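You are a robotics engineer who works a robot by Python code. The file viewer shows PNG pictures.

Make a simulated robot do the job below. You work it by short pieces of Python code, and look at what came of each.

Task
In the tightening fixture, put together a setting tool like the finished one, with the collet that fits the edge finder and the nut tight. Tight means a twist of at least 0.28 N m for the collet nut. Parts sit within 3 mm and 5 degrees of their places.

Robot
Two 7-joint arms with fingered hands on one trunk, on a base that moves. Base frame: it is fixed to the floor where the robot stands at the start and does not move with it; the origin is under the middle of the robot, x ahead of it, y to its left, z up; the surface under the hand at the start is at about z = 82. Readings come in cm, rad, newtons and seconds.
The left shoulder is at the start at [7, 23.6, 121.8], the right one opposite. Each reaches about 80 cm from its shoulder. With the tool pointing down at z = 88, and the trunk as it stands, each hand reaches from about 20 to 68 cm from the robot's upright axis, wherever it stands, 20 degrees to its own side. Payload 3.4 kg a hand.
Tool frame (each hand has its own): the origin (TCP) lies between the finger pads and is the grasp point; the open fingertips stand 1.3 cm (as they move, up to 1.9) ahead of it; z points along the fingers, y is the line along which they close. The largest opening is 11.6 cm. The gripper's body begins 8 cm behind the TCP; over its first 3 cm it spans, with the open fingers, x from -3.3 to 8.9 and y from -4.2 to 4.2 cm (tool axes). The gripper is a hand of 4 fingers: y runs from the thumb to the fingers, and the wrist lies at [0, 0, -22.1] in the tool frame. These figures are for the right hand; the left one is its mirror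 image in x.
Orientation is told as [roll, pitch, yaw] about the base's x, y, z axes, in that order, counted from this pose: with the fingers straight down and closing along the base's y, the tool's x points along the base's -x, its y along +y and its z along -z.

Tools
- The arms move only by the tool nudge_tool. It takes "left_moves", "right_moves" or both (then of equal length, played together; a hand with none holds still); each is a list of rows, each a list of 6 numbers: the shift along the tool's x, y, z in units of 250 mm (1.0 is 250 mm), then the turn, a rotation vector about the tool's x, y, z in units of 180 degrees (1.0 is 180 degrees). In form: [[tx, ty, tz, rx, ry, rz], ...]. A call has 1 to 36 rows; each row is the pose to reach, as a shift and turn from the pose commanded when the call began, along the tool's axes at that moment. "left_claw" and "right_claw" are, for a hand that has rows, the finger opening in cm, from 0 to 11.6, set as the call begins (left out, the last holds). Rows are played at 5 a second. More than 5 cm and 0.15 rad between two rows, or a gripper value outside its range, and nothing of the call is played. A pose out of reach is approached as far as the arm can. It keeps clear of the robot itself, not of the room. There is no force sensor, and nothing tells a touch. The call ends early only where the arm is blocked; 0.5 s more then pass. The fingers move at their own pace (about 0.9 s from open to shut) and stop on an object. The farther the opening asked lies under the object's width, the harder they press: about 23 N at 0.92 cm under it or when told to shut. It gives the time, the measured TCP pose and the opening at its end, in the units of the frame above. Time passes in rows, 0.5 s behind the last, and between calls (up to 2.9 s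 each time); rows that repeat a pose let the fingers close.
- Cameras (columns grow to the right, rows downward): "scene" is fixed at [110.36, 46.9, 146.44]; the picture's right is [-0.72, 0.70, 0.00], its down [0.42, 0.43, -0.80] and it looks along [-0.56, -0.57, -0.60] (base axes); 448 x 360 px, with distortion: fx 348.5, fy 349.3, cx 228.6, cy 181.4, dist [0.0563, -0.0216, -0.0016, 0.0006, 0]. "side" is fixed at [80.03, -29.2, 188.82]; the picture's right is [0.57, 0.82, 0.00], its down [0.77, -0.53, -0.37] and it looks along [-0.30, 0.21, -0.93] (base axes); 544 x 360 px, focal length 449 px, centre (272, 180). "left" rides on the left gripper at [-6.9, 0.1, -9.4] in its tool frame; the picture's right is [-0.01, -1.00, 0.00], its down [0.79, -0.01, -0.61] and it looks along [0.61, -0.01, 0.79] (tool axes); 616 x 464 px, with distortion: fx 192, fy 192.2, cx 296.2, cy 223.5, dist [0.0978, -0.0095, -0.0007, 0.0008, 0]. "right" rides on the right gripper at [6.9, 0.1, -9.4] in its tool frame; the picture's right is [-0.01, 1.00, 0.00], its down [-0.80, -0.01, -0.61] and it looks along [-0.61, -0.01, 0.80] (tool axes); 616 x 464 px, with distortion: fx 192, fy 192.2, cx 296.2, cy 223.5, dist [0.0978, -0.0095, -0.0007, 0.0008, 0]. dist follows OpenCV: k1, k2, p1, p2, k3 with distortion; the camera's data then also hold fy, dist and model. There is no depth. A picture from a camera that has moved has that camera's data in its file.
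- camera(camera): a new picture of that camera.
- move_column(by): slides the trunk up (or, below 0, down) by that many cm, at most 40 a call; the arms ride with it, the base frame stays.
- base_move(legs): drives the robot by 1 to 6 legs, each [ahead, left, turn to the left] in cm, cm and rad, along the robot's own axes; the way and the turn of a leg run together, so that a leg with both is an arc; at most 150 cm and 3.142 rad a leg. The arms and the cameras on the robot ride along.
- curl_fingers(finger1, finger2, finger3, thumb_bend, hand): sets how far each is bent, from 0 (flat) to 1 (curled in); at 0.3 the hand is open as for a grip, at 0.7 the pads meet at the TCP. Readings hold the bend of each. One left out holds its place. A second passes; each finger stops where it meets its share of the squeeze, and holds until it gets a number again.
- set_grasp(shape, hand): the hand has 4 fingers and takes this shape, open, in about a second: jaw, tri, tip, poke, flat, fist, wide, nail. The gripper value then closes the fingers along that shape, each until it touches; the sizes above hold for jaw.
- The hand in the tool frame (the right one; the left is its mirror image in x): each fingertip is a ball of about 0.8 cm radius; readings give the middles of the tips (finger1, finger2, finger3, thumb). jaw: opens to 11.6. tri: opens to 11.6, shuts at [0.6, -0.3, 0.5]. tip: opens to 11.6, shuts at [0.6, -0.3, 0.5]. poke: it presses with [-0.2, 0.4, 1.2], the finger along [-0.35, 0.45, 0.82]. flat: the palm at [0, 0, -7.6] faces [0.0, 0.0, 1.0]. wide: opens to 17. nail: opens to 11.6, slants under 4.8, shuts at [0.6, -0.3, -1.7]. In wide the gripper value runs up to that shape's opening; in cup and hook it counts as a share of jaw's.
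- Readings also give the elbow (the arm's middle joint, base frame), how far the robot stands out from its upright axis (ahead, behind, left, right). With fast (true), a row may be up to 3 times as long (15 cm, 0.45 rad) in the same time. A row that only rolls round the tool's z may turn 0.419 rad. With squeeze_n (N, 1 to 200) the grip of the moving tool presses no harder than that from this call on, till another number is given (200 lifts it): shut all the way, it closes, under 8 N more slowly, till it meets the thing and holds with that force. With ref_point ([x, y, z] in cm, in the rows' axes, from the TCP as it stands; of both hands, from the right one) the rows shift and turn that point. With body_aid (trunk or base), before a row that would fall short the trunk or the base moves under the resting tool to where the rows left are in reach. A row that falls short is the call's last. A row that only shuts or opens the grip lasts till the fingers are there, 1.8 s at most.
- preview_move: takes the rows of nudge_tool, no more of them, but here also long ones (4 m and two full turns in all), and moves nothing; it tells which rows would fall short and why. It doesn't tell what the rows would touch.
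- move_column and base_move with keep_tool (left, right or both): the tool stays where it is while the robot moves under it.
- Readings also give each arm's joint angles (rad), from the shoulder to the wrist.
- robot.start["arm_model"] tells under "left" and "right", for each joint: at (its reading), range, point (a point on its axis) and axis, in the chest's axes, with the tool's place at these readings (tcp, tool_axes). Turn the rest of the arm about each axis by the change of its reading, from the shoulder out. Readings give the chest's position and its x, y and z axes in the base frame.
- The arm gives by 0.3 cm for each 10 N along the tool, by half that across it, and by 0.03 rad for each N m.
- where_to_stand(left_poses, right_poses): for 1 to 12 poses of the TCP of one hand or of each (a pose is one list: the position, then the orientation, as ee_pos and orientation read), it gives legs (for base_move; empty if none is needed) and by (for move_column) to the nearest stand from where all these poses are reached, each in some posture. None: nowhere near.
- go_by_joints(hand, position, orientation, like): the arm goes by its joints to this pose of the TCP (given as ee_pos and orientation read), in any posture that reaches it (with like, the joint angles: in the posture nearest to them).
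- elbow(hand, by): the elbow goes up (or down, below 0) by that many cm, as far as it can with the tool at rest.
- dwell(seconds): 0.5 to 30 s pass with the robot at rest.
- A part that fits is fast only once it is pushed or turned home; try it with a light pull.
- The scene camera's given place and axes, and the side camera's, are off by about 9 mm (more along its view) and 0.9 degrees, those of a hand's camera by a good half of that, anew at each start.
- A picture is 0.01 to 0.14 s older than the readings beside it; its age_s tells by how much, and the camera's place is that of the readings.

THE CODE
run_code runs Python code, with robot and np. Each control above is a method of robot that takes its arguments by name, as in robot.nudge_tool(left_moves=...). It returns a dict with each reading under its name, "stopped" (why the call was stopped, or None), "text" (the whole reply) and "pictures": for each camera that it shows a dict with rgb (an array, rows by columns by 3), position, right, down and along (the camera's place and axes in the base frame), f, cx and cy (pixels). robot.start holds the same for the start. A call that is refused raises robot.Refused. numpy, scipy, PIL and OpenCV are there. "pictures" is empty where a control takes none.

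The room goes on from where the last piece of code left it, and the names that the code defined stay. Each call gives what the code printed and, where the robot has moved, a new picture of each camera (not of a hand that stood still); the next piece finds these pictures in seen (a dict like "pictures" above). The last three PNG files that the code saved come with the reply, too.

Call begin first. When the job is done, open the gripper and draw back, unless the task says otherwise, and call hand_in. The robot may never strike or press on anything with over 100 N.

Request:
begin()

```text
The code runs in /workdir/runs/start0.
t: 0.0
left_ee_pos: [47.1, 5.72, 118.12]
left_orientation: [0.0, 0.0, 0.0]
left_width: 11.59
left_shape: jaw
left_bend: [0.3, 0.3, 0.3, 0.3]
left_fingertips: [[-1.91, 6.56, 0.49], [1.91, 6.63, 0.47], [1.94, -6.54, 0.5], [-1.87, -6.58, 0.51]]
left_joint angles: [1.74, 0.323, -1.208, 1.429, -1.461, 2.002, -0.412]
left_elbow: [33.08, 29.64, 127.04]
right_ee_pos: [39.26, -31.27, 116.79]
right_orientation: [0.0, 0.002, 0.0]
right_width: 11.57
right_shape: jaw
right_bend: [0.3, 0.3, 0.3, 0.3]
right_fingertips: [[1.81, 6.59, 0.47], [-1.84, 6.69, 0.54], [-1.87, -6.63, 0.54], [1.85, -6.72, 0.55]]
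right_joint angles: [-0.108, 2.231, 0.372, 1.955, -0.883, 1.511, 2.1]
right_elbow: [11.53, -44.31, 139.08]
trunk travel left (down, up): [-72.5, 21.5]
robot x, y, heading: [-0.08, -0.44, -0.002]
stands out: [56.7, 26.3, 36.9, 52.4]
chest position: [0.3, -0.05, 121.85]
chest axes: [[1.0, 0.0, -0.0026], [0.0, 1.0, 0.0009], [0.0026, -0.0009, 1.0]]
at 0 s; pictures: scene, right, left, side
```

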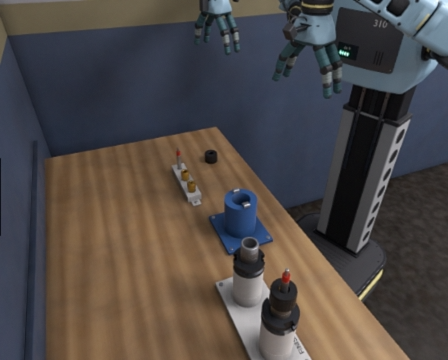

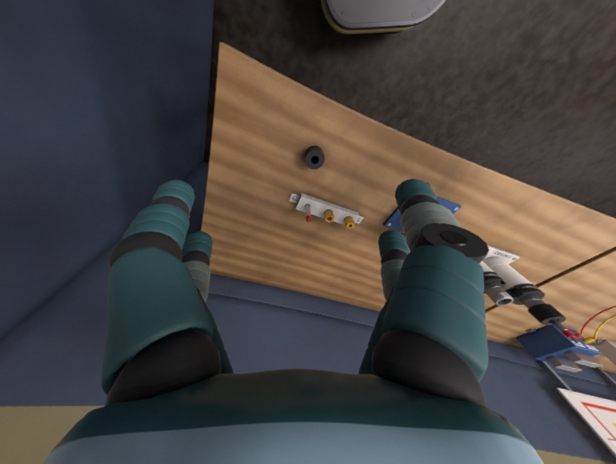

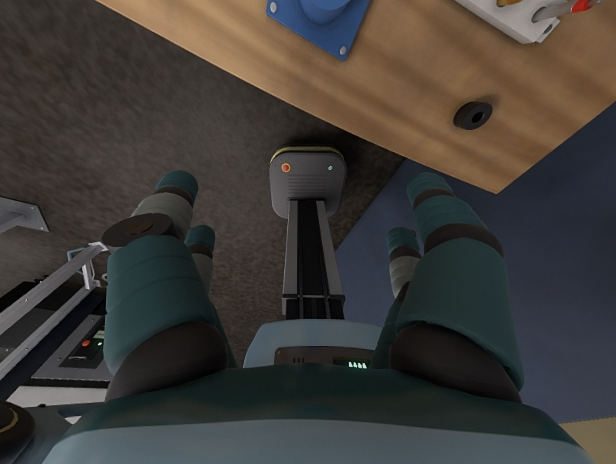

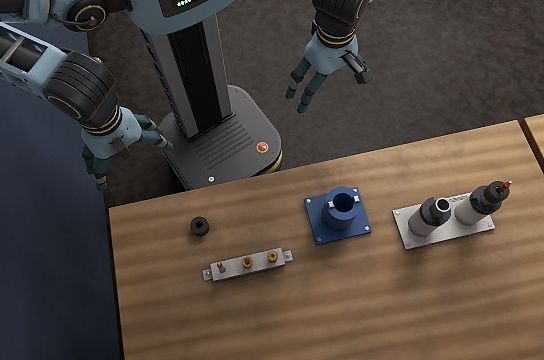

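```python
import numpy as np, cv2, os
from PIL import Image
st=robot.start
print(st.keys())
print(st.get('arm_model'))
pics=st['pictures']
for k,v in pics.items():
    print(k,{a:(b if a!='rgb' else b.shape) for a,b in v.items()})
def crop(p,box,s=4,name='c.png'):
    im=Image.fromarray(np.asarray(p['rgb']).astype(np.uint8)).crop(box)
    im=im.resize((im.width*s,im.height*s),Image.BICUBIC); im.save(name)
crop(pics['side'],(180,160,530,300),4,'a.png')
crop(pics['scene'],(150,130,330,360),5,'b.png')
print(os.getcwd())
```

```text
dict_keys(['stopped', 'text', 't', 'left_ee_pos', 'left_orientation', 'left_width', 'left_shape', 'left_bend', 'left_fingertips', 'left_joint angles', 'left_elbow', 'right_ee_pos', 'right_orientation', 'right_width', 'right_shape', 'right_bend', 'right_fingertips', 'right_joint angles', 'right_elbow', 'trunk travel left (down, up)', 'robot x, y, heading', 'stands out', 'chest position', 'chest axes', 'pictures', 'arm_model'])
{'left': {'at': [1.73974, 0.32289, -1.20759, 1.42908, -1.46136, 2.00172, -0.41137], 'range': [[-1.15192, 2.96706], [-0.40143, 2.56563], [-2.56563, 2.56563], [0.03491, 2.51327], [-2.86234, 2.86234], [-2.00713, 2.00713], [-3.00197, 3.00197]], 'point': [[6.69, 17.03, 0.01], [6.69, 23.72, 0.0], [14.36, 26.33, 1.33], [32.91, 29.86, 5.57], [38.98, 23.04, 9.95], [46.43, 5.86, 18.62], [46.46, 5.85, 13.12]], 'axis': [[0.0, -1.0, 0.0009], [-0.1707, 0.0009, 0.9853], [-0.9344, -0.3174, -0.1616], [0.2706, -0.3377, -0.9015], [-0.3613, 0.8324, -0.4202], [0.9165, 0.3999, 0.0041], [-0.0049, 0.0009, 1.0]], 'slides': [False, False, False, False, False, False, False], 'tcp': [46.54, 5.84, -3.52], 'tool_axes': [[-1.0, -0.0001, -0.0049], [-0.0001, 1.0, -0.0009], [0.0049, -0.0009, -1.0]]}, 'right': {'at': [-0.10804, 2.23123, 0.37193, 1.95477, -0.88279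, 1.51198, 2.09911], 'range': [[-1.15192, 2.96706], [-0.40143, 2.56563], [-2.56563, 2.56563], [0.03491, 2.51327], [-2.86234, 2.86234], [-2.00713, 2.00713], [-3.00197, 3.00197]], 'point': [[6.69, -16.81, 0.04], [6.69, -23.5, 0.05], [7.22, -29.97, 5.06], [11.2, -44.44, 17.29], [20.78, -41.42, 18.58], [38.58, -31.05, 17.43], [38.61, -31.05, 11.93]], 'axis': [[0.0, -1.0, 0.0009], [-0.9944, 0.0001, 0.1053], [0.0646, -0.7891, 0.6108], [-0.2839, 0.5723, 0.7694], [0.8628, 0.5025, -0.0554], [-0.5034, 0.864, -0.0032], [0.0045, -0.001, -1.0]], 'slides': [False, False, False, False, False, False, False], 'tcp': [38.68, -31.07, -4.71], 'tool_axes': [[-1.0, 0.0008, -0.0045], [0.0008, 1.0, -0.001], [0.0045, -0.001, -1.0]]}}
scene {'position': array([110.36,  46.9 , 146.44]), 'right': array([-0.7171,  0.6969,  0.    ]), 'down': array([ 0.4191,  0.4313, -0.7989]), 'along': array([-0.5568, -0.5729, -0.6014]), 'f': 348.5, 'cx': 228.6, 'cy': 181.4, 'fy': 349.3, 'dist': array([ 0.0563, -0.0216, -0.0016,  0.0006,  0.    ]), 'model': 'radial', 'age_s': 0.092, 'rgb': (360, 448, 3)}
right {'position': array([ 32.46, -31.17, 126.26]), 'right': array([ 9.6e-03,  1.0e+00, -1.0e-04]), 'down': array([ 0.7952, -0.0076,  0.6063]), 'along': array([ 0.6062, -0.0059, -0.7953]), 'f': 192.0, 'cx': 296.2, 'cy': 223.5, 'fy': 192.2, 'dist': array([ 0.0978, -0.0095, -0.0007,  0.0008,  0.    ]), 'model': 'radial', 'age_s': 0.031, 'rgb': (464, 616, 3)}
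left {'position': array([ 54.06,   5.79, 127.57]), 'right': array([ 1.01e-02, -1.00e+00, -8.00e-04]), 'down': array([-0.7936, -0.0085,  0.6083]), 'along': array([-0.6083, -0.0054, -0.7936]), 'f': 192.0, 'cx': 296.2, 'cy': 223.5, 'fy': 192.2, 'dist': array([ 0.0978, -0.0095, -0.0007,  0.0008,  0.    ]), 'model': 'radial', 'age_s': 0.016, 'rgb': (464, 616, 3)}
side {'position': array([ 80.03, -29.2 , 188.82]), 'right': array([0.5678, 0.8232, 0.    ]), 'down': array([ 0.7659, -0.5282, -0.3667]), 'along': array([-0.3018,  0.2082, -0.9304]), 'f': 448.8, 'cx': 272.0, 'cy': 180.0, 'age_s': 0.082, 'rgb': (360, 544, 3)}
/workdir/runs/start0
at 0 s; pictures: a.png, b.png
```

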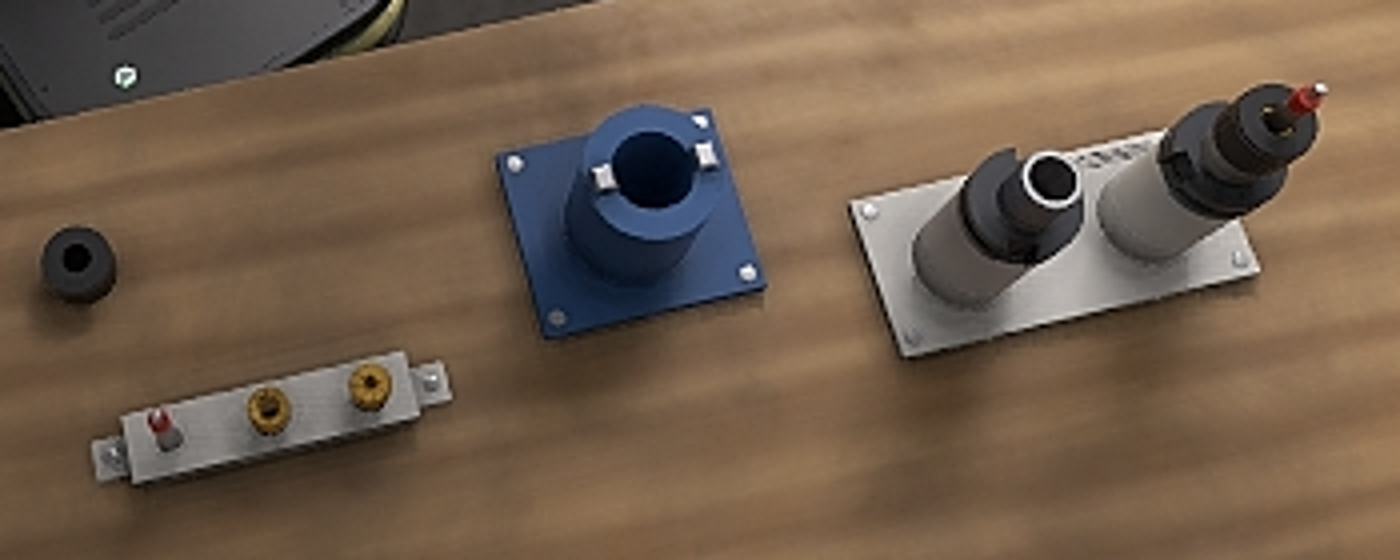

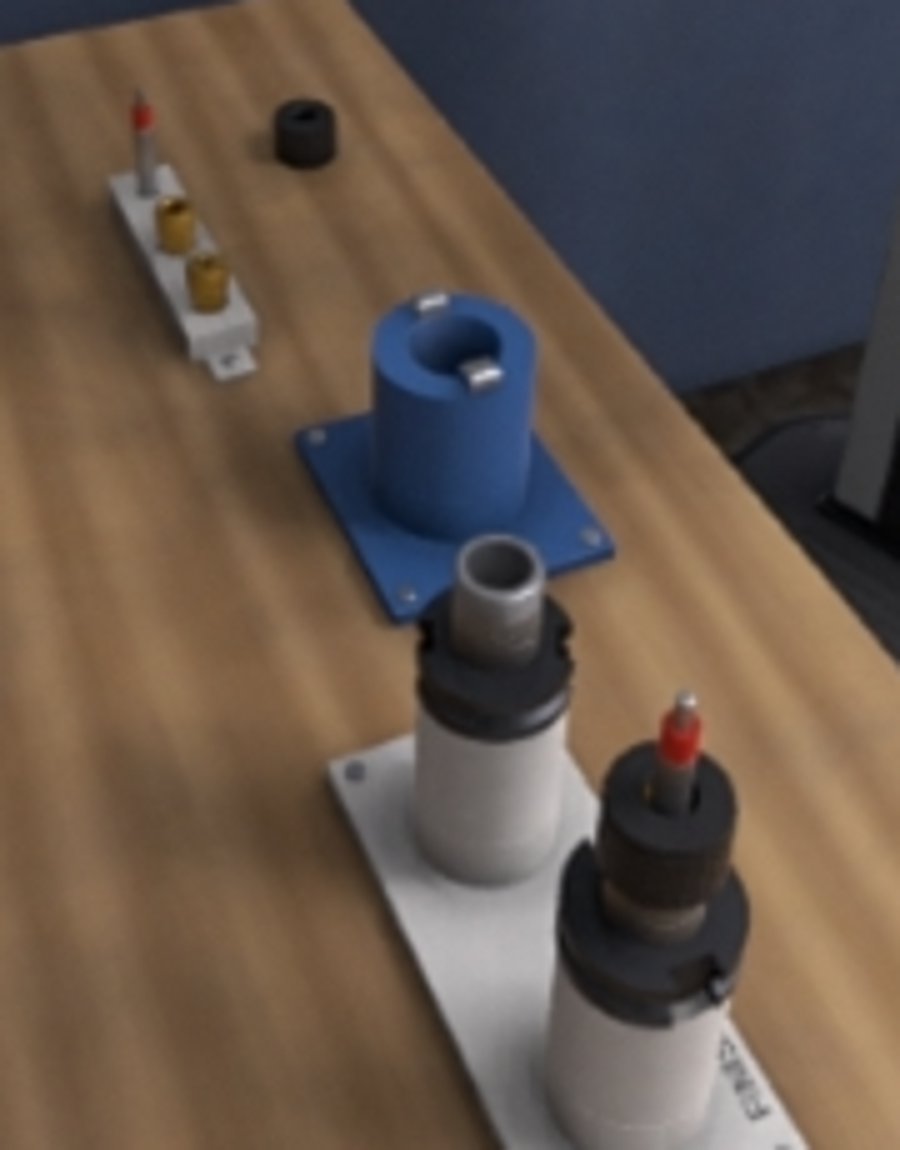

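```python
from scipy.spatial.transform import Rotation as Rot
from scipy.optimize import least_squares
np.set_printoptions(precision=2,suppress=True,linewidth=160)
def K(p): return np.array([[p['f'],0,p['cx']],[0,p.get('fy',p['f']),p['cy']],[0,0,1.]])
def D(p): return np.array(p.get('dist',np.zeros(5)),float)
def Rc(p): return np.array([p['right'],p['down'],p['along']],float)
def ray(p,uv):
    n=cv2.undistortPointsIter(np.array([[uv]],float),K(p),D(p),None,None,(cv2.TERM_CRITERIA_COUNT|cv2.TERM_CRITERIA_EPS,100,1e-9))[0,0]
    d=Rc(p).T@np.array([n[0],n[1],1.]); return np.array(p['position'],float),d/np.linalg.norm(d)
def proj(p,X):
    X=np.atleast_2d(np.array(X,float)); c=(X-p['position'])@Rc(p).T
    uv,_=cv2.projectPoints(c,np.zeros(3),np.zeros(3),K(p),D(p)); return uv[:,0,:]
def onz(p,uv,z):
    o,d=ray(p,uv); return o+d*(z-o[2])/d[2]
def tri(obs):
    A=np.zeros((3,3));b=np.zeros(3);rs=[ray(p,uv) for p,uv in obs]
    for o,d in rs:
        M=np.eye(3)-np.outer(d,d);A+=M;b+=M@o
    X=np.linalg.solve(A,b)
    return X,np.array([np.linalg.norm(np.cross(X-o,d)) for o,d in rs])
S=pics['side'];C=pics['scene']
def s_(x,y): return (180+(x+.5)/4-.5,160+(y+.5)/4-.5)
def c_(x,y): return (150+(x+.5)/5-.5,130+(y+.5)/5-.5)
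for n,a,b in [('nut top',(77,258),(305,115)),('ef tip',(157,410),(140,95)),('col1',(269,408),(175,208)),('col2',(370,382),(207,265)),('fix',(653,168),(455,343)),('key1',(603,175),(432,300)),('key2',(706,152),(483,370)),('holder top',(1050,180),(499,563)),('fin tip',(1320,90),(685,697)),('fin nut',(1278,118),(672,790)),('fixscrew',(557,318),(316,436)),('fixscrew2',(747,272),(407,596)),('fixscrew3',(700,121),(590,537)),('stscrew',(912,338),(354,771))]:
    print(n,*tri([(S,s_(*a)),(C,c_(*b))]))
```

```text
nut top [ 46.17 -27.05  84.93] [0.47 0.47]
ef tip [ 58.16 -28.08  91.16] [0.58 0.58]
col1 [ 60.49 -22.62  86.69] [0.39 0.39]
col2 [ 62.56 -17.04  86.6 ] [0.44 0.44]
fix [62.54  2.38 92.4 ] [0.38 0.38]
key1 [61.37 -0.35 92.87] [0.39 0.39]
key2 [63.6   5.22 93.05] [0.37 0.37]
holder top [75.98 17.37 98.44] [0.22 0.22]
fin tip [ 80.37  28.67 104.57] [0.15 0.15]
fin nut [ 80.3   28.72 100.13] [0.21 0.21]
fixscrew [65.11 -5.13 82.98] [0.44 0.44]
fixscrew2 [69.36  6.15 82.75] [0.45 0.45]
fixscrew3 [60.07  9.81 82.86] [0.48 0.48]
stscrew [78.15 11.74 82.82] [0.41 0.41]
at 0 s; pictures: none, as the robot has not moved
```

```python
for uv in [(109,208),(300,167),(518,120),(123,358)]: print(onz(S,uv,82))
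for uv in [(218,127),(45,158),(400,340),(290,215)]: print(onz(C,uv,82))
for uv in [(497,194),(95,0)]: print(onz(pics['left'],uv,82))
for uv in [(220,42),(616,220),(208,160)]: print(onz(pics['right'],uv,82))
print('base',[onz(S,uv,20) for uv in [(283,150),(250,90),(160,122),(190,187)]])
print(robot.where_to_stand(right_poses=[[46,-27,86,0,0,-0.37],[60,-22,88,0,0,-0.37],[62.5,2.4,100,0,0,-0.37],[62.5,2.4,112,0,0,-0.37]],left_poses=[[76,17.4,97,0,0,-0.37],[76,17.4,110,0,0,-0.37],[62.5,2.4,110,0,0,-0.37]]))
print(robot.where_to_stand(right_poses=[[46,-27,86,0,0,-0.37],[60,-22,88,0,0,-0.37],[62.5,2.4,100,0,0,-0.37],[62.5,2.4,112,0,0,-0.37],[76,17.4,97,0,0,-0.37],[76,17.4,110,0,0,-0.37]]))
crop(pics['right'],(270,130,400,250),8,'a.png')
```

```text
[ 28.46 -43.06  82.  ]
[46.52  2.72 82.  ]
[68.76 59.28 82.  ]
[ 61.51 -56.46  82.  ]
[ 29.32 -42.37  82.  ]
[ 85.54 -66.22  82.  ]
[62.21 43.91 82.  ]
[49.3   8.04 82.  ]
[ 28.85 -44.27  82.  ]
[60.04 35.46 82.  ]
[ 29.4  -43.44  82.  ]
[65.95 47.27 82.  ]
[ 47.96 -51.31  82.  ]
base [array([16.84, 19.94, 20.  ]), array([-15.17,  24.74,  20.  ]), array([-23.68, -15.62,  20.  ]), array([  9.05, -20.26,  20.  ])]
{'stopped': None, 'text': 'legs: [[30.0, 15.0, 0.0]]\nby: 0.0', 'legs': [[30.0, 15.0, 0.0]], 'by': 0.0, 'pictures': {}}
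{'stopped': None, 'text': 'legs: [[22.5, 22.5, 0.0], [0.0, 0.0, 0.262]]\nby: 0.0', 'legs': [[22.5, 22.5, 0.0], [0.0, 0.0, 0.262]], 'by': 0.0, 'pictures': {}}
at 0 s; pictures: scene, side, a.png
```

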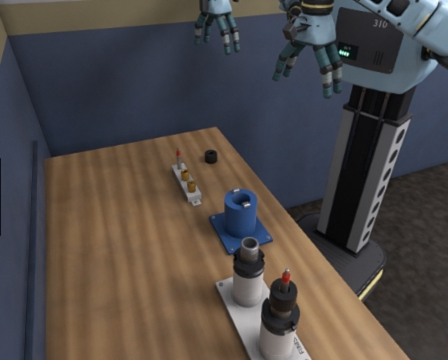

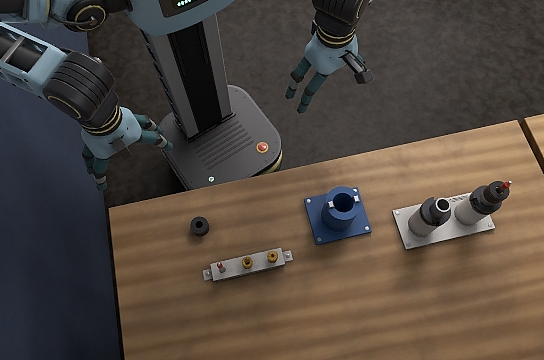

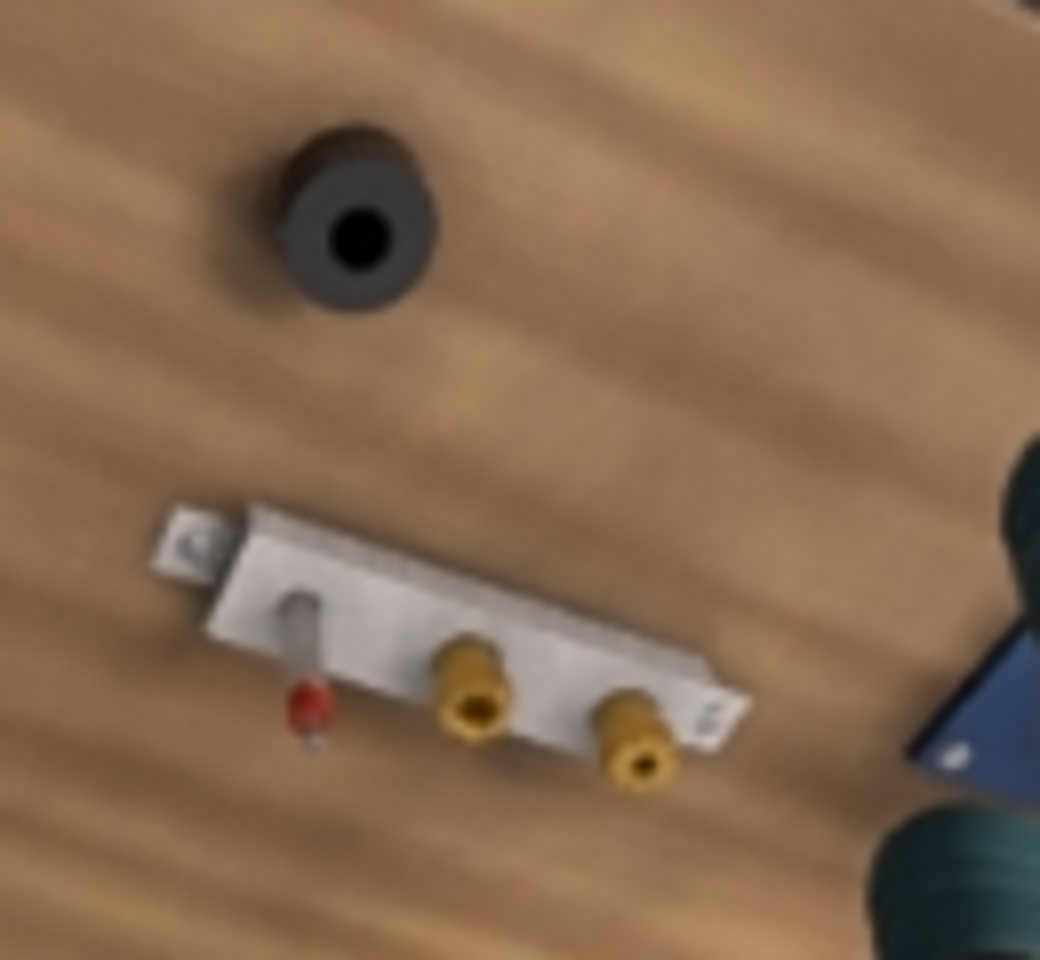

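```python
r=robot.base_move(legs=[[25.4,26.8,0.0],[0,0,-0.374]])
print(r['text'])
```

```text
t: 3.6
left_ee_pos: [71.73, 14.92, 118.06]
left_orientation: [0.001, 0.002, -0.368]
left_width: 11.59
left_shape: jaw
left_bend: [0.3, 0.3, 0.3, 0.3]
left_fingertips: [[-1.91, 6.56, 0.49], [1.91, 6.63, 0.47], [1.94, -6.54, 0.5], [-1.87, -6.58, 0.51]]
left_joint angles: [1.74, 0.323, -1.208, 1.428, -1.461, 2.002, -0.412]
left_elbow: [67.23, 42.45, 127.26]
right_ee_pos: [51.07, -16.77, 116.91]
right_orientation: [0.001, 0.002, -0.37]
right_width: 11.57
right_shape: jaw
right_bend: [0.3, 0.3, 0.3, 0.3]
right_fingertips: [[1.81, 6.59, 0.47], [-1.84, 6.69, 0.54], [-1.87, -6.63, 0.54], [1.85, -6.72, 0.55]]
right_joint angles: [-0.11, 2.232, 0.372, 1.953, -0.881, 1.511, 2.098]
right_elbow: [20.29, -19.27, 139.14]
trunk travel left (down, up): [-72.5, 21.5]
robot x, y, heading: [25.69, 26.56, -0.368]
stands out: [56.7, 26.3, 37.0, 52.3]
chest position: [25.94, 26.47, 121.81]
chest axes: [[0.9325, -0.361, -0.0028], [0.361, 0.9325, 0.0003], [0.0025, -0.0013, 1.0]]
at 4 s; pictures: scene, right, left, side
```

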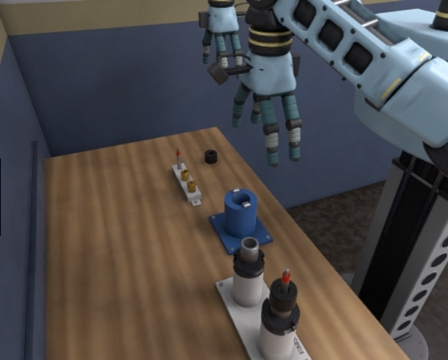

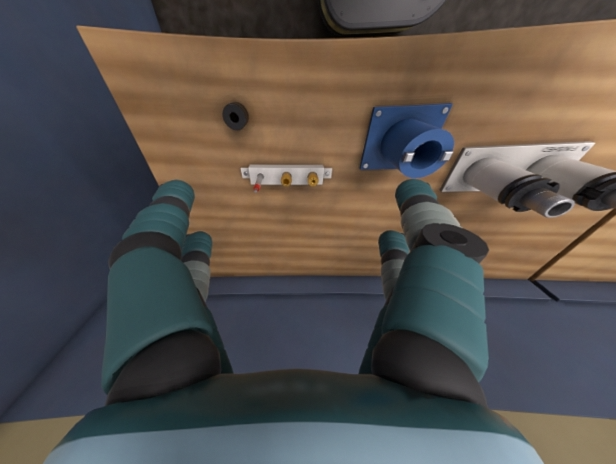

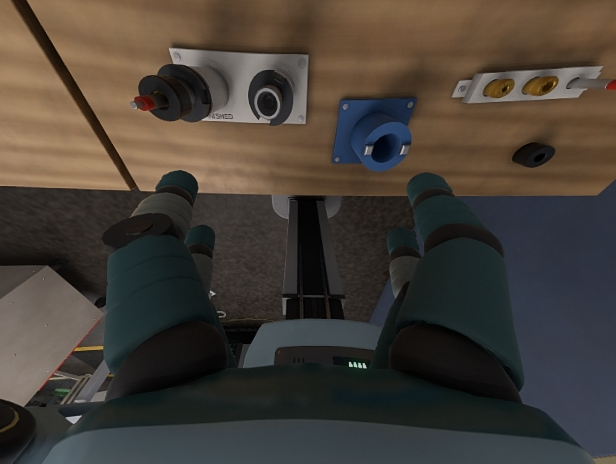

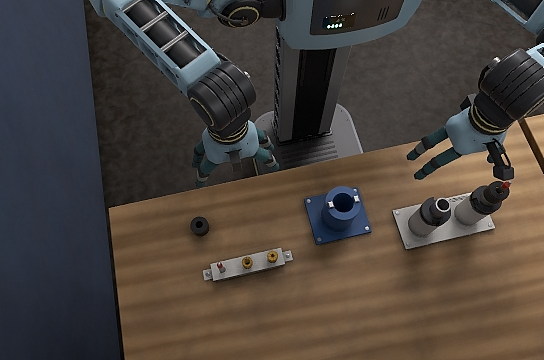

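```python
R0=np.diag([-1.,1,-1])
def RR(o): return Rot.from_euler('xyz',o).as_matrix()@R0
def OO(R): return Rot.from_matrix(R@R0).as_euler('xyz')
def meas(r,h): return np.array(r[h+'_ee_pos'],float),RR(r[h+'_orientation'])
last=r
cmd={h:meas(r,h) for h in('left','right')}
Y0=-0.374
U=np.array([np.cos(Y0),np.sin(Y0),0]);V=np.array([-np.sin(Y0),np.cos(Y0),0]);Z=np.array([0,0,1.])
def Ry(y): return RR([0,0,y])
def rel(h,p,R):
    p0,Ra=cmd[h]
    return list(Ra.T@(np.array(p)-p0)/25)+list(Rot.from_matrix(Ra.T@R).as_rotvec()/np.pi)
def interp(p0,Ra,p,R,step,astep,n=None):
    rv=Rot.from_matrix(Ra.T@R).as_rotvec()
    if n is None: n=max(1,int(np.ceil(max(np.linalg.norm(p-p0)/step,np.linalg.norm(rv)/astep)-1e-9)))
    return [(p0+(p-p0)*i/n,Ra@Rot.from_rotvec(rv*i/n).as_matrix()) for i in range(1,n+1)]
def brief(r,h):
    p,R=meas(r,h);pc,Rm=cmd[h]
    print(h,'t',r['t'],'pos',p,'ori',np.round(r[h+'_orientation'],3).tolist(),'err',p-pc,'rerr(mrad)',np.round(1000*Rot.from_matrix(R@Rm.T).as_rotvec()),'w',r[h+'_width'],'stop',r['stopped'])
def play(h,poses,claw=None,quiet=False,**kw):
    global last
    for i in range(0,len(poses),36):
        ch=poses[i:i+36]
        a={h+'_moves':[[float(x) for x in rel(h,*q)] for q in ch]}
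        if claw is not None and i==0: a[h+'_claw']=float(claw)
        r=robot.nudge_tool(**a,**kw); last=r
        cmd[h]=(np.array(ch[-1][0],float),ch[-1][1])
        if r['stopped']:
            print('STOPPED',r['text']); brief(r,h); cmd[h]=meas(r,h); return r
    if not quiet: brief(r,h)
    return r
def go(h,p=None,R=None,step=3.,astep=0.13,claw=None,hold=0,**kw):
    p0,Ra=cmd[h]
    p=p0 if p is None else np.array(p,float); R=Ra if R is None else R
    ps=interp(p0,Ra,p,R,step,astep); ps+= [ps[-1]]*hold
    return play(h,ps,claw,**kw)
def prev(h,*poses):
    return robot.preview_move(**{h+'_moves':[[float(x) for x in rel(h,*q)] for q in poses]})['text']
shots=[]
def shot(c):
    r=robot.camera(camera=c); p=dict(r['pictures'][c]); p['cam']=c
    if c in('left','right'):
        src=r if c+'_ee_pos' in r else last
        p['tp'],p['tR']=meas(src,c); p['tips']=np.array(src[c+'_fingertips'])
    shots.append(p); p['id']=len(shots)-1; return p
def zoom(p,c,half=60,s=6,name='a.png',marks=None,gain=1.0,grid=True,circ=None):
    hx,hy=(half,half) if np.isscalar(half) else half
    x0,y0=int(round(c[0]-hx)),int(round(c[1]-hy))
    im=Image.fromarray(np.asarray(p['rgb']).astype(np.uint8)).crop((x0,y0,x0+2*hx,y0+2*hy)).resize((2*hx*s,2*hy*s),Image.BICUBIC)
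    a=np.array(im).astype(float); a=(255*(a/255)**(1/gain)).astype(np.uint8).copy()
    if grid:
        for x in range((x0//10+1)*10,x0+2*hx,10):
            X=int((x-x0+.5)*s); cv2.line(a,(X,0),(X,6),(255,255,0),1)
            if x%20==0: cv2.putText(a,str(x),(X-14,20),0,0.42,(255,255,0),1)
        for y in range((y0//10+1)*10,y0+2*hy,10):
            Y=int((y-y0+.5)*s); cv2.line(a,(0,Y),(6,Y),(255,255,0),1)
            if y%20==0: cv2.putText(a,str(y),(8,Y+4),0,0.42,(255,255,0),1)
    if marks is not None:
        for m in marks: cv2.circle(a,(int((m[0]-x0+.5)*s),int((m[1]-y0+.5)*s)),1,(0,255,0),-1)
    if name: Image.fromarray(a).save(name)
    return a
r=robot.camera(camera='left'); print(r.keys())
pl0=shot('left'); pr0=shot('right')
r=go('left',np.array([76,17.4,112])+V*4-U*2)
pl1=shot('left')
zoom(pl1,(280,150),(170,110),4,'a.png',gain=1.5)
```

```text
dict_keys(['stopped', 'text', 'taken', 'pictures'])
left t 5.4 pos [ 75.48  21.82 111.94] ori [0.001, 0.002, -0.368] err [-0.12 -0.03 -0.06] rerr(mrad) [0. 0. 0.] w 11.59 stop None
at 5 s; pictures: scene, left, side, a.png
```

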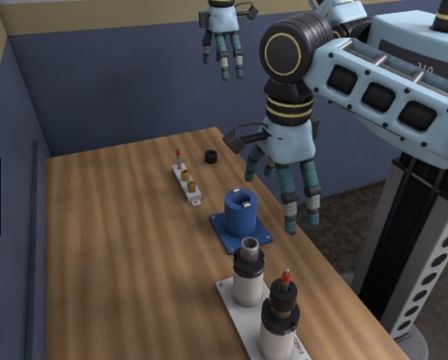

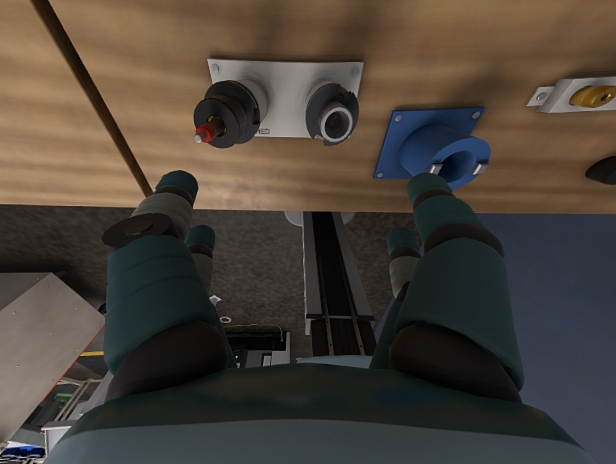

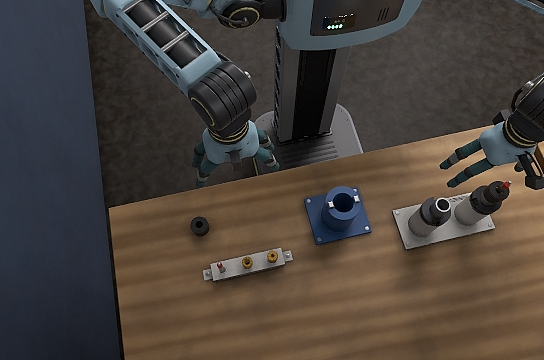

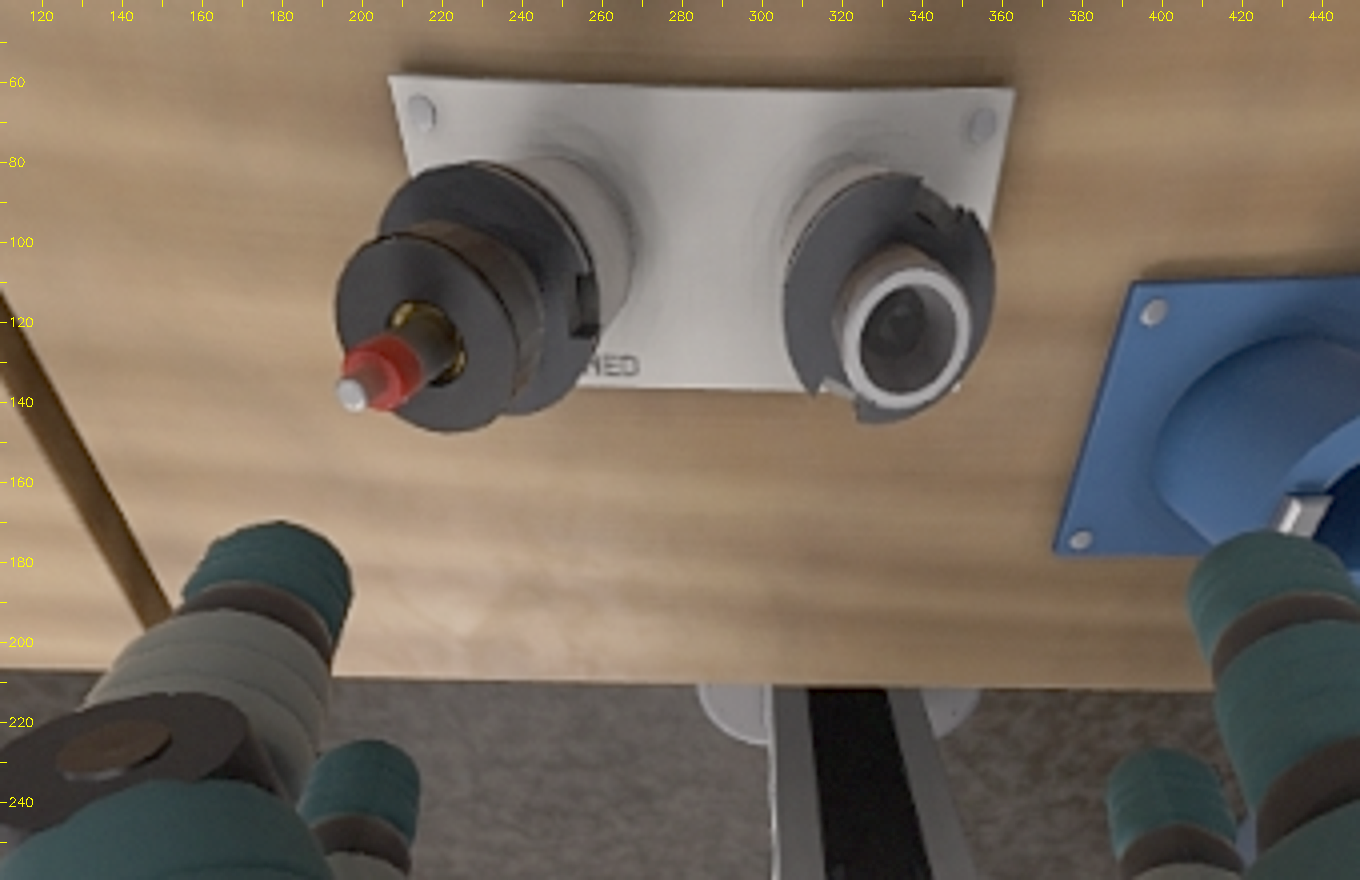

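```python
def W(u,v,z): return U*u+V*v+Z*z
def T(p): p=np.array(p); return np.array([p@U,p@V,p[2]])
print(T(cmd['left'][0]),T(cmd['right'][0]))
print(prev('left',(W(52,72,118),Ry(Y0))))
print(prev('right',(W(58,25,112),Ry(Y0)),(W(62,36,112),Ry(Y0)),(W(64.4,44,108),Ry(Y0)),(W(64.4,44,97),Ry(Y0))))
r=go('left',W(58,56,118),Ry(Y0))
r=go('left',W(52,72,118),Ry(Y0))
print(r['left_joint angles'])
r=go('right',W(58,14,112),Ry(Y0)); c1=shot('right'); print(r['right_joint angles'],r['right_elbow'])
r=go('right',W(62,34,112),Ry(Y0)); c2=shot('right'); print(r['right_joint angles'],r['right_elbow'])
zoom(c1,(340,130),(170,110),4,'a.png',gain=1.3);zoom(c2,(300,130),(170,110),4,'b.png',gain=1.3)
```

```text
[ 62.39  47.96 112.  ] [ 53.67   3.05 116.91]
every row is in reach
left fingertips at the last pose, as now bent (base frame): [[78.7, 53.5, 117.5], [75.2, 54.9, 117.5], [70.3, 42.6, 117.5], [73.9, 41.2, 117.5]]
right hand would fall short: row 2, 3, 4 (row 2: joint 1, 2 at its end (1 is at the shoulder); short by 11.6 cm and 0.0 rad; the last pose is in reach with the trunk moved by 15.0 cm; with body_aid the robot looks for a place from which the rows are in reach)
right fingertips at the last pose, as now bent (base frame): [[76.5, 24.4, 96.5], [80.0, 23.0, 96.5], [75.2, 10.7, 96.5], [71.7, 12.1, 96.5]]
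left t 7.1 pos [ 74.3   31.11 118.13] ori [-0.001, -0.002, -0.375] err [-0.15  0.17  0.13] rerr(mrad) [-2. -1. -1.] w 11.59 stop None
left t 9.1 pos [ 74.6   48.07 118.01] ori [-0.002, -0.001, -0.378] err [-0.11  0.04  0.01] rerr(mrad) [-2. -0. -4.] w 11.59 stop None
[2.231, 1.382, -1.702, 1.887, -1.274, 2.018, -1.016]
right t 11.4 pos [ 58.93  -7.85 111.87] ori [-0.001, 0.002, -0.37] err [-0.18  0.31 -0.13] rerr(mrad) [-0.  2.  4.] w 11.57 stop None
[-0.592, 2.416, 0.777, 1.89, -0.929, 1.363, 2.379] [30.53, -18.5, 138.69]
right t 12.8 pos [ 64.24   0.53 111.87] ori [0.002, 0.001, -0.372] err [-5.9  -8.47 -0.13] rerr(mrad) [2. 0. 2.] w 11.57 stop None
[-1.145, 2.559, 1.435, 1.712, -1.208, 1.62, 2.686] [39.66, -17.9, 131.3]
at 13 s; pictures: scene, right, left, side, a.png, b.png
```

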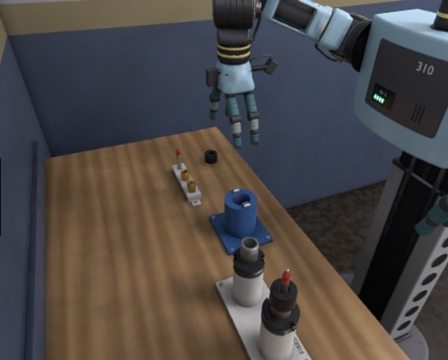

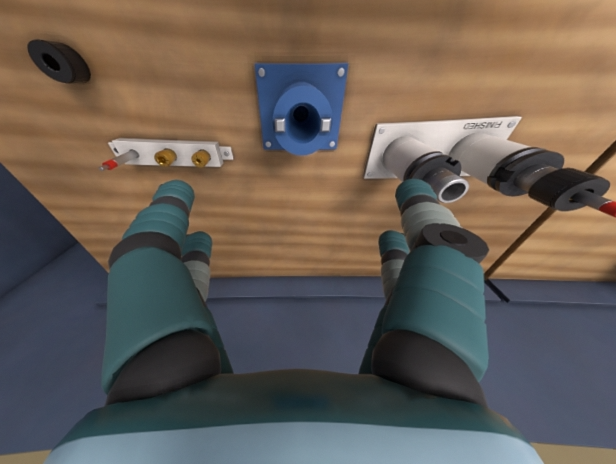

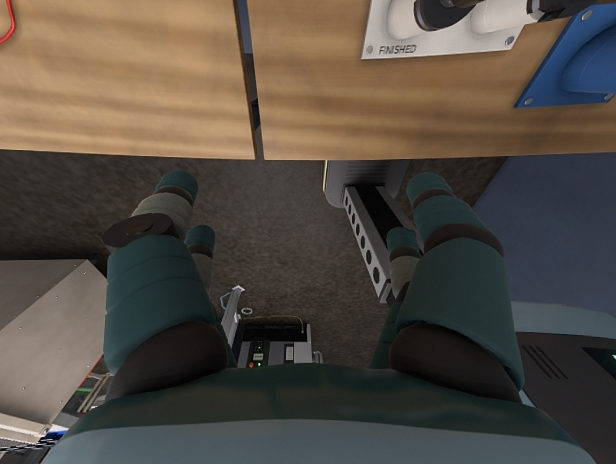

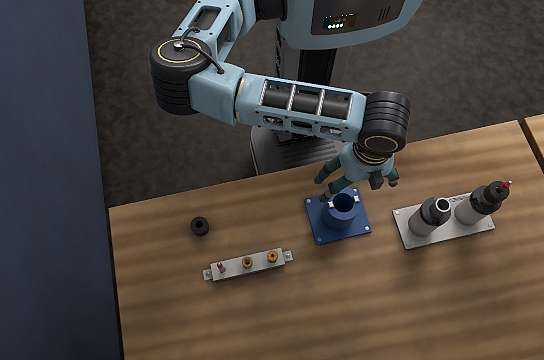

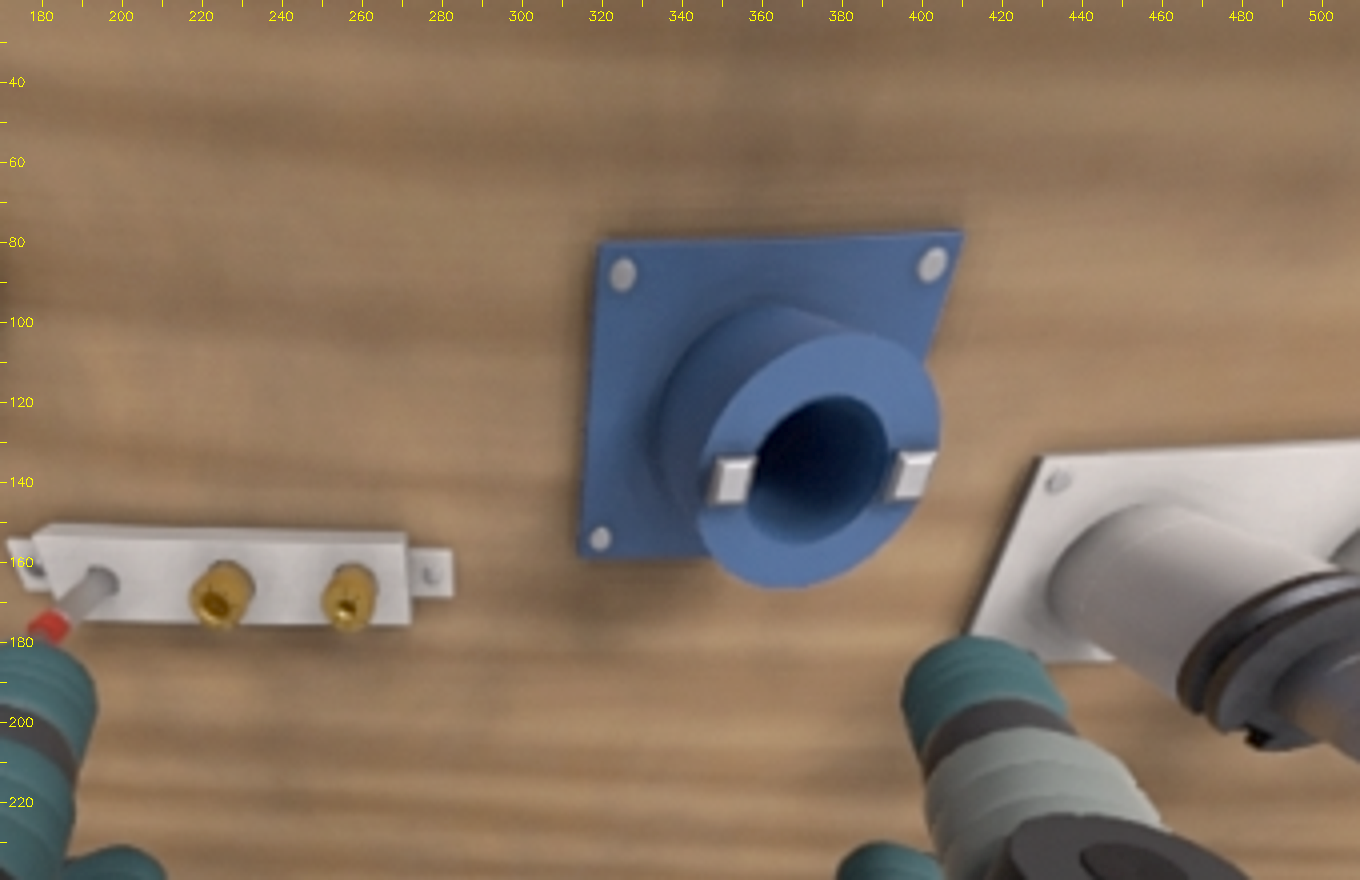

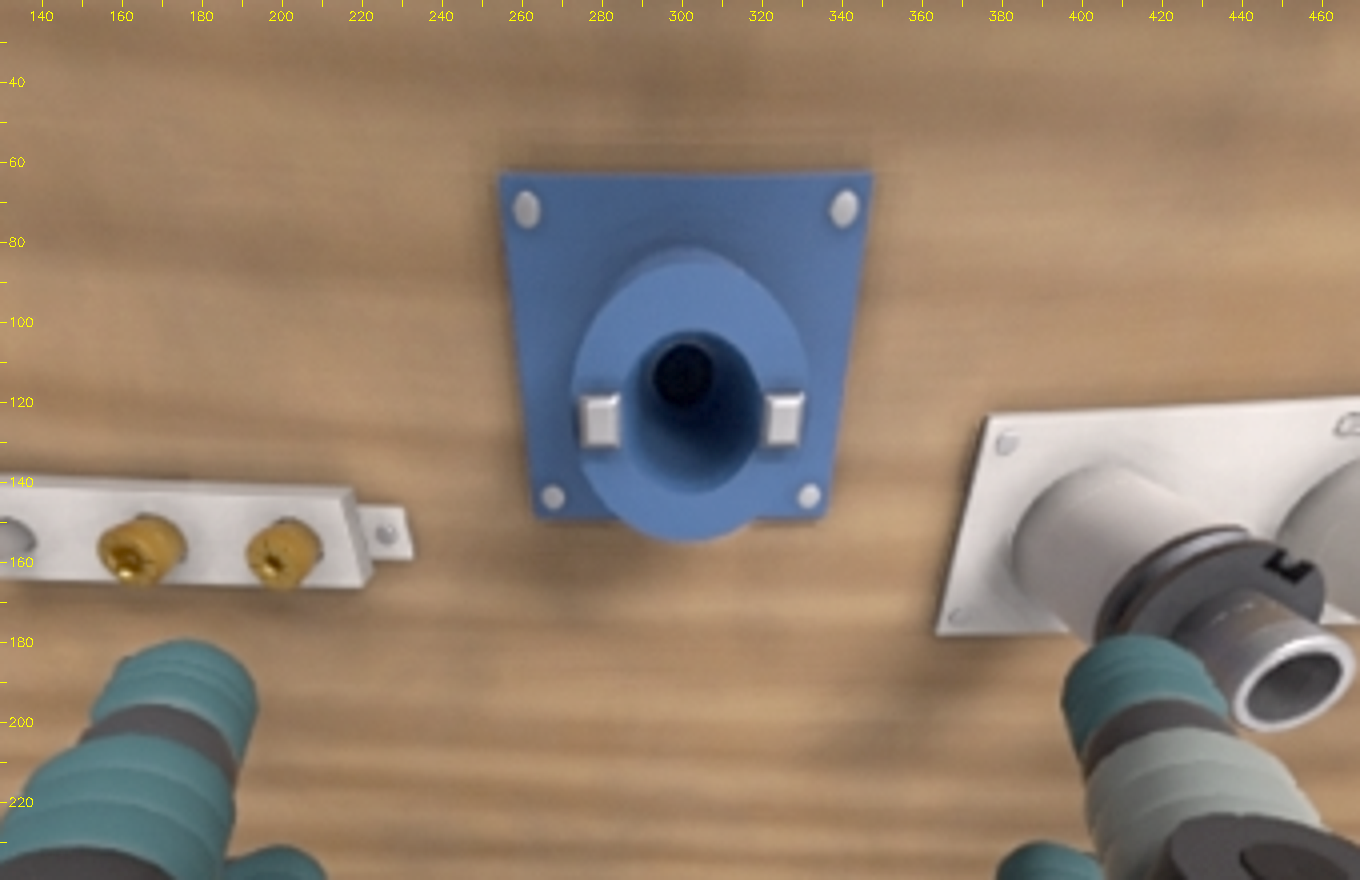

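```python
print(last['text'])
AM=st['arm_model']
def fk(h,q,full=False):
    m=AM[h];Rr=np.eye(3);t=np.zeros(3);pts=[];axs=[]
    for i in range(7):
        a=np.array(m['axis'][i]);a=a/np.linalg.norm(a);pt=np.array(m['point'][i])
        pts.append(Rr@pt+t);axs.append(Rr@a)
        Ri=Rot.from_rotvec(a*(q[i]-m['at'][i])).as_matrix()
        t=t+Rr@(pt-Ri@pt);Rr=Rr@Ri
    p=Rr@np.array(m['tcp'])+t;R=Rr@np.array(m['tool_axes']).T
    return (p,R,np.array(pts),np.array(axs)) if full else (p,R)
def chest(r): return np.array(r['chest position']),np.array(r['chest axes']).T
cp,cR=chest(last)
p,R=fk('right',last['right_joint angles']);print(cp+cR@p,last['right_ee_pos'])
def ik(h,p,R,q0,cp,cR,w=0.02):
    lo,hi=np.array(AM[h]['range']).T;mid=(lo+hi)/2;half=(hi-lo)/2
    pl=cR.T@(p-cp);Rl=cR.T@R
    def f(q):
        a,b=fk(h,q);x=(q-mid)/half;x[6]=0
        return np.r_[(a-pl),20*Rot.from_matrix(b@Rl.T).as_rotvec(),w*10*x**3]
    s=least_squares(f,np.clip(q0,lo+1e-3,hi-1e-3),bounds=(lo,hi),max_nfev=60)
    q=s.x;return q,np.linalg.norm(s.fun[:6]),np.minimum(q-lo,hi-q)[:6].min()
targets={'fix110':W(57.3,25,112),'fix98':W(57.3,25,98),'hold97':W(64.4,44,97),'hold108':W(64.4,44,108),'nut':W(52.9,-8.3,84),'ef':W(64.4,-5,88),'col':W(64.6,1,86)}
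for dz in (0,10,20):
    for nm,pp in targets.items():
        out=[]
        for q0 in ([1.0,0.9,1.0,1.5,1.0,1.5,0],[0.5,1.4,1.4,1.5,-1.3,1.5,2],last['right_joint angles']):
            q,e,m=ik('right',pp,Ry(Y0),np.array(q0),cp+Z*dz,cR); out.append((round(e,2),round(m,2),q))
        b=max(out,key=lambda x:x[1]-5*x[0]);print(dz,nm,b)
```

```text
t: 12.8
left_ee_pos: [74.62, 48.15, 117.93]
left_orientation: [-0.002, -0.001, -0.378]
left_width: 11.59
left_shape: jaw
left_bend: [0.3, 0.3, 0.3, 0.3]
left_fingertips: [[-1.91, 6.56, 0.49], [1.91, 6.63, 0.47], [1.94, -6.54, 0.5], [-1.87, -6.58, 0.51]]
left_joint angles: [2.231, 1.388, -1.702, 1.895, -1.276, 2.016, -1.012]
left_elbow: [55.89, 68.46, 126.43]
right_ee_pos: [64.24, 0.53, 111.87]
right_orientation: [0.002, 0.001, -0.372]
right_width: 11.57
right_shape: jaw
right_bend: [0.3, 0.3, 0.3, 0.3]
right_fingertips: [[1.81, 6.59, 0.47], [-1.84, 6.69, 0.54], [-1.87, -6.63, 0.54], [1.85, -6.72, 0.55]]
right_joint angles: [-1.145, 2.559, 1.435, 1.712, -1.208, 1.62, 2.686]
right_elbow: [39.66, -17.9, 131.3]
right hand out of reach, approached as far as the arm can: row 4 (row 4: joint 1, 2 at its end (1 is at the shoulder); short by 1.4 cm and 0.0 rad)
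right joints allow a turn about the tool's z of: [0.175, -5.585]
trunk travel left (down, up): [-72.5, 21.5]
robot x, y, heading: [25.69, 26.55, -0.367]
stands out: [50.2, 26.3, 56.4, 42.8]
chest position: [25.84, 26.62, 121.67]
chest axes: [[0.9327, -0.3607, -0.0022], [0.3607, 0.9327, -0.0007], [0.0023, -0.0002, 1.0]]
[ 64.02   0.96 111.9 ] [64.24, 0.53, 111.87]
0 fix110 (np.float64(0.02), np.float64(0.0), array([-1.03,  2.57,  1.33,  1.78, -1.12,  1.54,  2.72]))
0 fix98 (np.float64(0.0), np.float64(0.59), array([ 1.72,  0.61, -1.78,  1.87, -1.49,  1.41,  2.82]))
0 hold97 (np.float64(0.0), np.float64(0.21), array([ 1.58, -0.19, -1.69,  0.88, -1.49,  1.48,  2.64]))
0 hold108 (np.float64(8.5), np.float64(0.43), array([ 1.8 ,  0.03, -1.6 ,  1.44, -1.57,  1.49, -3.  ]))
0 nut (np.float64(0.0), np.float64(0.7), array([ 0.31,  1.41, -0.69,  1.81, -1.82,  1.25,  1.94]))
0 ef (np.float64(0.0), np.float64(0.66), array([ 1.25,  1.09, -1.49,  1.42, -1.69,  1.35,  1.91]))
0 col (np.float64(0.01), np.float64(0.63), array([ 1.12,  0.99, -1.36,  1.48, -1.8 ,  1.38,  2.06]))
10 fix110 (np.float64(0.0), np.float64(0.56), array([ 1.83,  0.61, -1.78,  1.87, -1.39,  1.45,  2.8 ]))
10 fix98 (np.float64(0.0), np.float64(0.67), array([ 1.43,  0.59, -1.76,  1.79, -1.75,  1.34,  2.81]))
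10 hold97 (np.float64(0.01), np.float64(0.15), array([ 1.33, -0.25, -1.66,  0.72, -1.71,  1.38,  2.58]))
10 hold108 (np.float64(0.0), np.float64(0.21), array([ 1.6 , -0.19, -1.69,  0.89, -1.46,  1.49,  2.64]))
10 nut (np.float64(0.0), np.float64(0.88), array([ 0.29,  1.18, -0.8 ,  1.56, -1.98,  1.11,  1.87]))
10 ef (np.float64(0.0), np.float64(0.79), array([ 0.92,  0.94, -1.27,  1.2 , -1.84,  1.22,  1.83]))
10 col (np.float64(0.01), np.float64(0.8), array([ 0.9 ,  0.83, -1.29,  1.23, -1.92,  1.21,  1.98]))
20 fix110 (np.float64(0.0), np.float64(0.64), array([ 1.54,  0.6 , -1.77,  1.84, -1.65,  1.37,  2.82]))
20 fix98 (np.float64(0.0), np.float64(0.78), array([ 1.16,  0.51, -1.74,  1.59, -1.95,  1.23,  2.75]))
20 hold97 (np.float64(0.89), np.float64(0.0), array([ 1.09, -0.4 , -1.57,  0.36, -1.92,  1.19,  2.4 ]))
20 hold108 (np.float64(0.01), np.float64(0.16), array([ 1.36, -0.24, -1.66,  0.75, -1.69,  1.39,  2.59]))
20 nut (np.float64(0.01), np.float64(0.88), array([ 0.41,  0.95, -1.05,  1.16, -1.98,  0.9 ,  1.76]))
20 ef (np.float64(0.0), np.float64(0.71), array([ 0.89,  0.68, -1.45,  0.74, -1.7 ,  0.97,  1.65]))
20 col (np.float64(0.0), np.float64(0.72), array([ 0.88,  0.57, -1.5 ,  0.75, -1.76,  0.94,  1.79]))
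at 13 s; pictures: none, as the robot has not moved
```

```python
def sync(r):
    global last
    last=r
    for h in('left','right'): cmd[h]=meas(r,h)
r=robot.move_column(by=12); sync(r)
r=robot.base_move(legs=[[1.5,6,0]]); sync(r); print(r['stopped'],r['robot x, y, heading'],T(r['right_ee_pos']))
cp,cR=chest(r)
pt=W(56,18,122)
q,e,m=ik('right',pt,Ry(Y0+0.3),np.array([1.7,0.6,-1.7,1.8,-1.4,1.4,2.4]),cp,cR);print(q,e,m)
r=robot.go_by_joints(hand='right',position=pt.tolist(),orientation=[0,0,Y0+0.3],like=q.tolist()); sync(r); print(r['text'])
```

```text
None [29.32, 31.46, -0.368] [ 61.14  29.8  123.88]
[ 2.03  1.05 -1.75  2.05 -1.27  1.66  2.27] 0.0009357503816266174 0.34449874725128704
t: 21.4
left_ee_pos: [78.26, 53.1, 129.93]
left_orientation: [-0.002, -0.001, -0.378]
left_width: 11.59
left_shape: jaw
left_bend: [0.3, 0.3, 0.3, 0.3]
left_fingertips: [[-1.91, 6.56, 0.49], [1.91, 6.63, 0.47], [1.94, -6.54, 0.5], [-1.87, -6.58, 0.51]]
left_joint angles: [2.251, 1.388, -1.728, 1.894, -1.274, 2.011, -1.016]
left_elbow: [59.59, 73.77, 138.73]
right_ee_pos: [58.81, -3.72, 122.01]
right_orientation: [0.006, 0.002, -0.077]
right_width: 11.57
right_shape: jaw
right_bend: [0.3, 0.3, 0.3, 0.3]
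right_fingertips: [[1.81, 6.59, 0.47], [-1.84, 6.69, 0.54], [-1.87, -6.63, 0.54], [1.85, -6.72, 0.55]]
right_joint angles: [1.96, 1.065, -1.669, 2.061, -1.286, 1.695, 2.281]
right_elbow: [32.56, -19.19, 139.48]
trunk travel left (down, up): [-84.5, 9.5]
robot x, y, heading: [29.33, 31.47, -0.368]
stands out: [47.5, 26.3, 56.4, 52.6]
chest position: [29.42, 31.51, 133.87]
chest axes: [[0.9326, -0.3609, -0.0021], [0.3609, 0.9326, -0.0004], [0.0021, -0.0004, 1.0]]
at 21 s; pictures: scene, right, left, side
```

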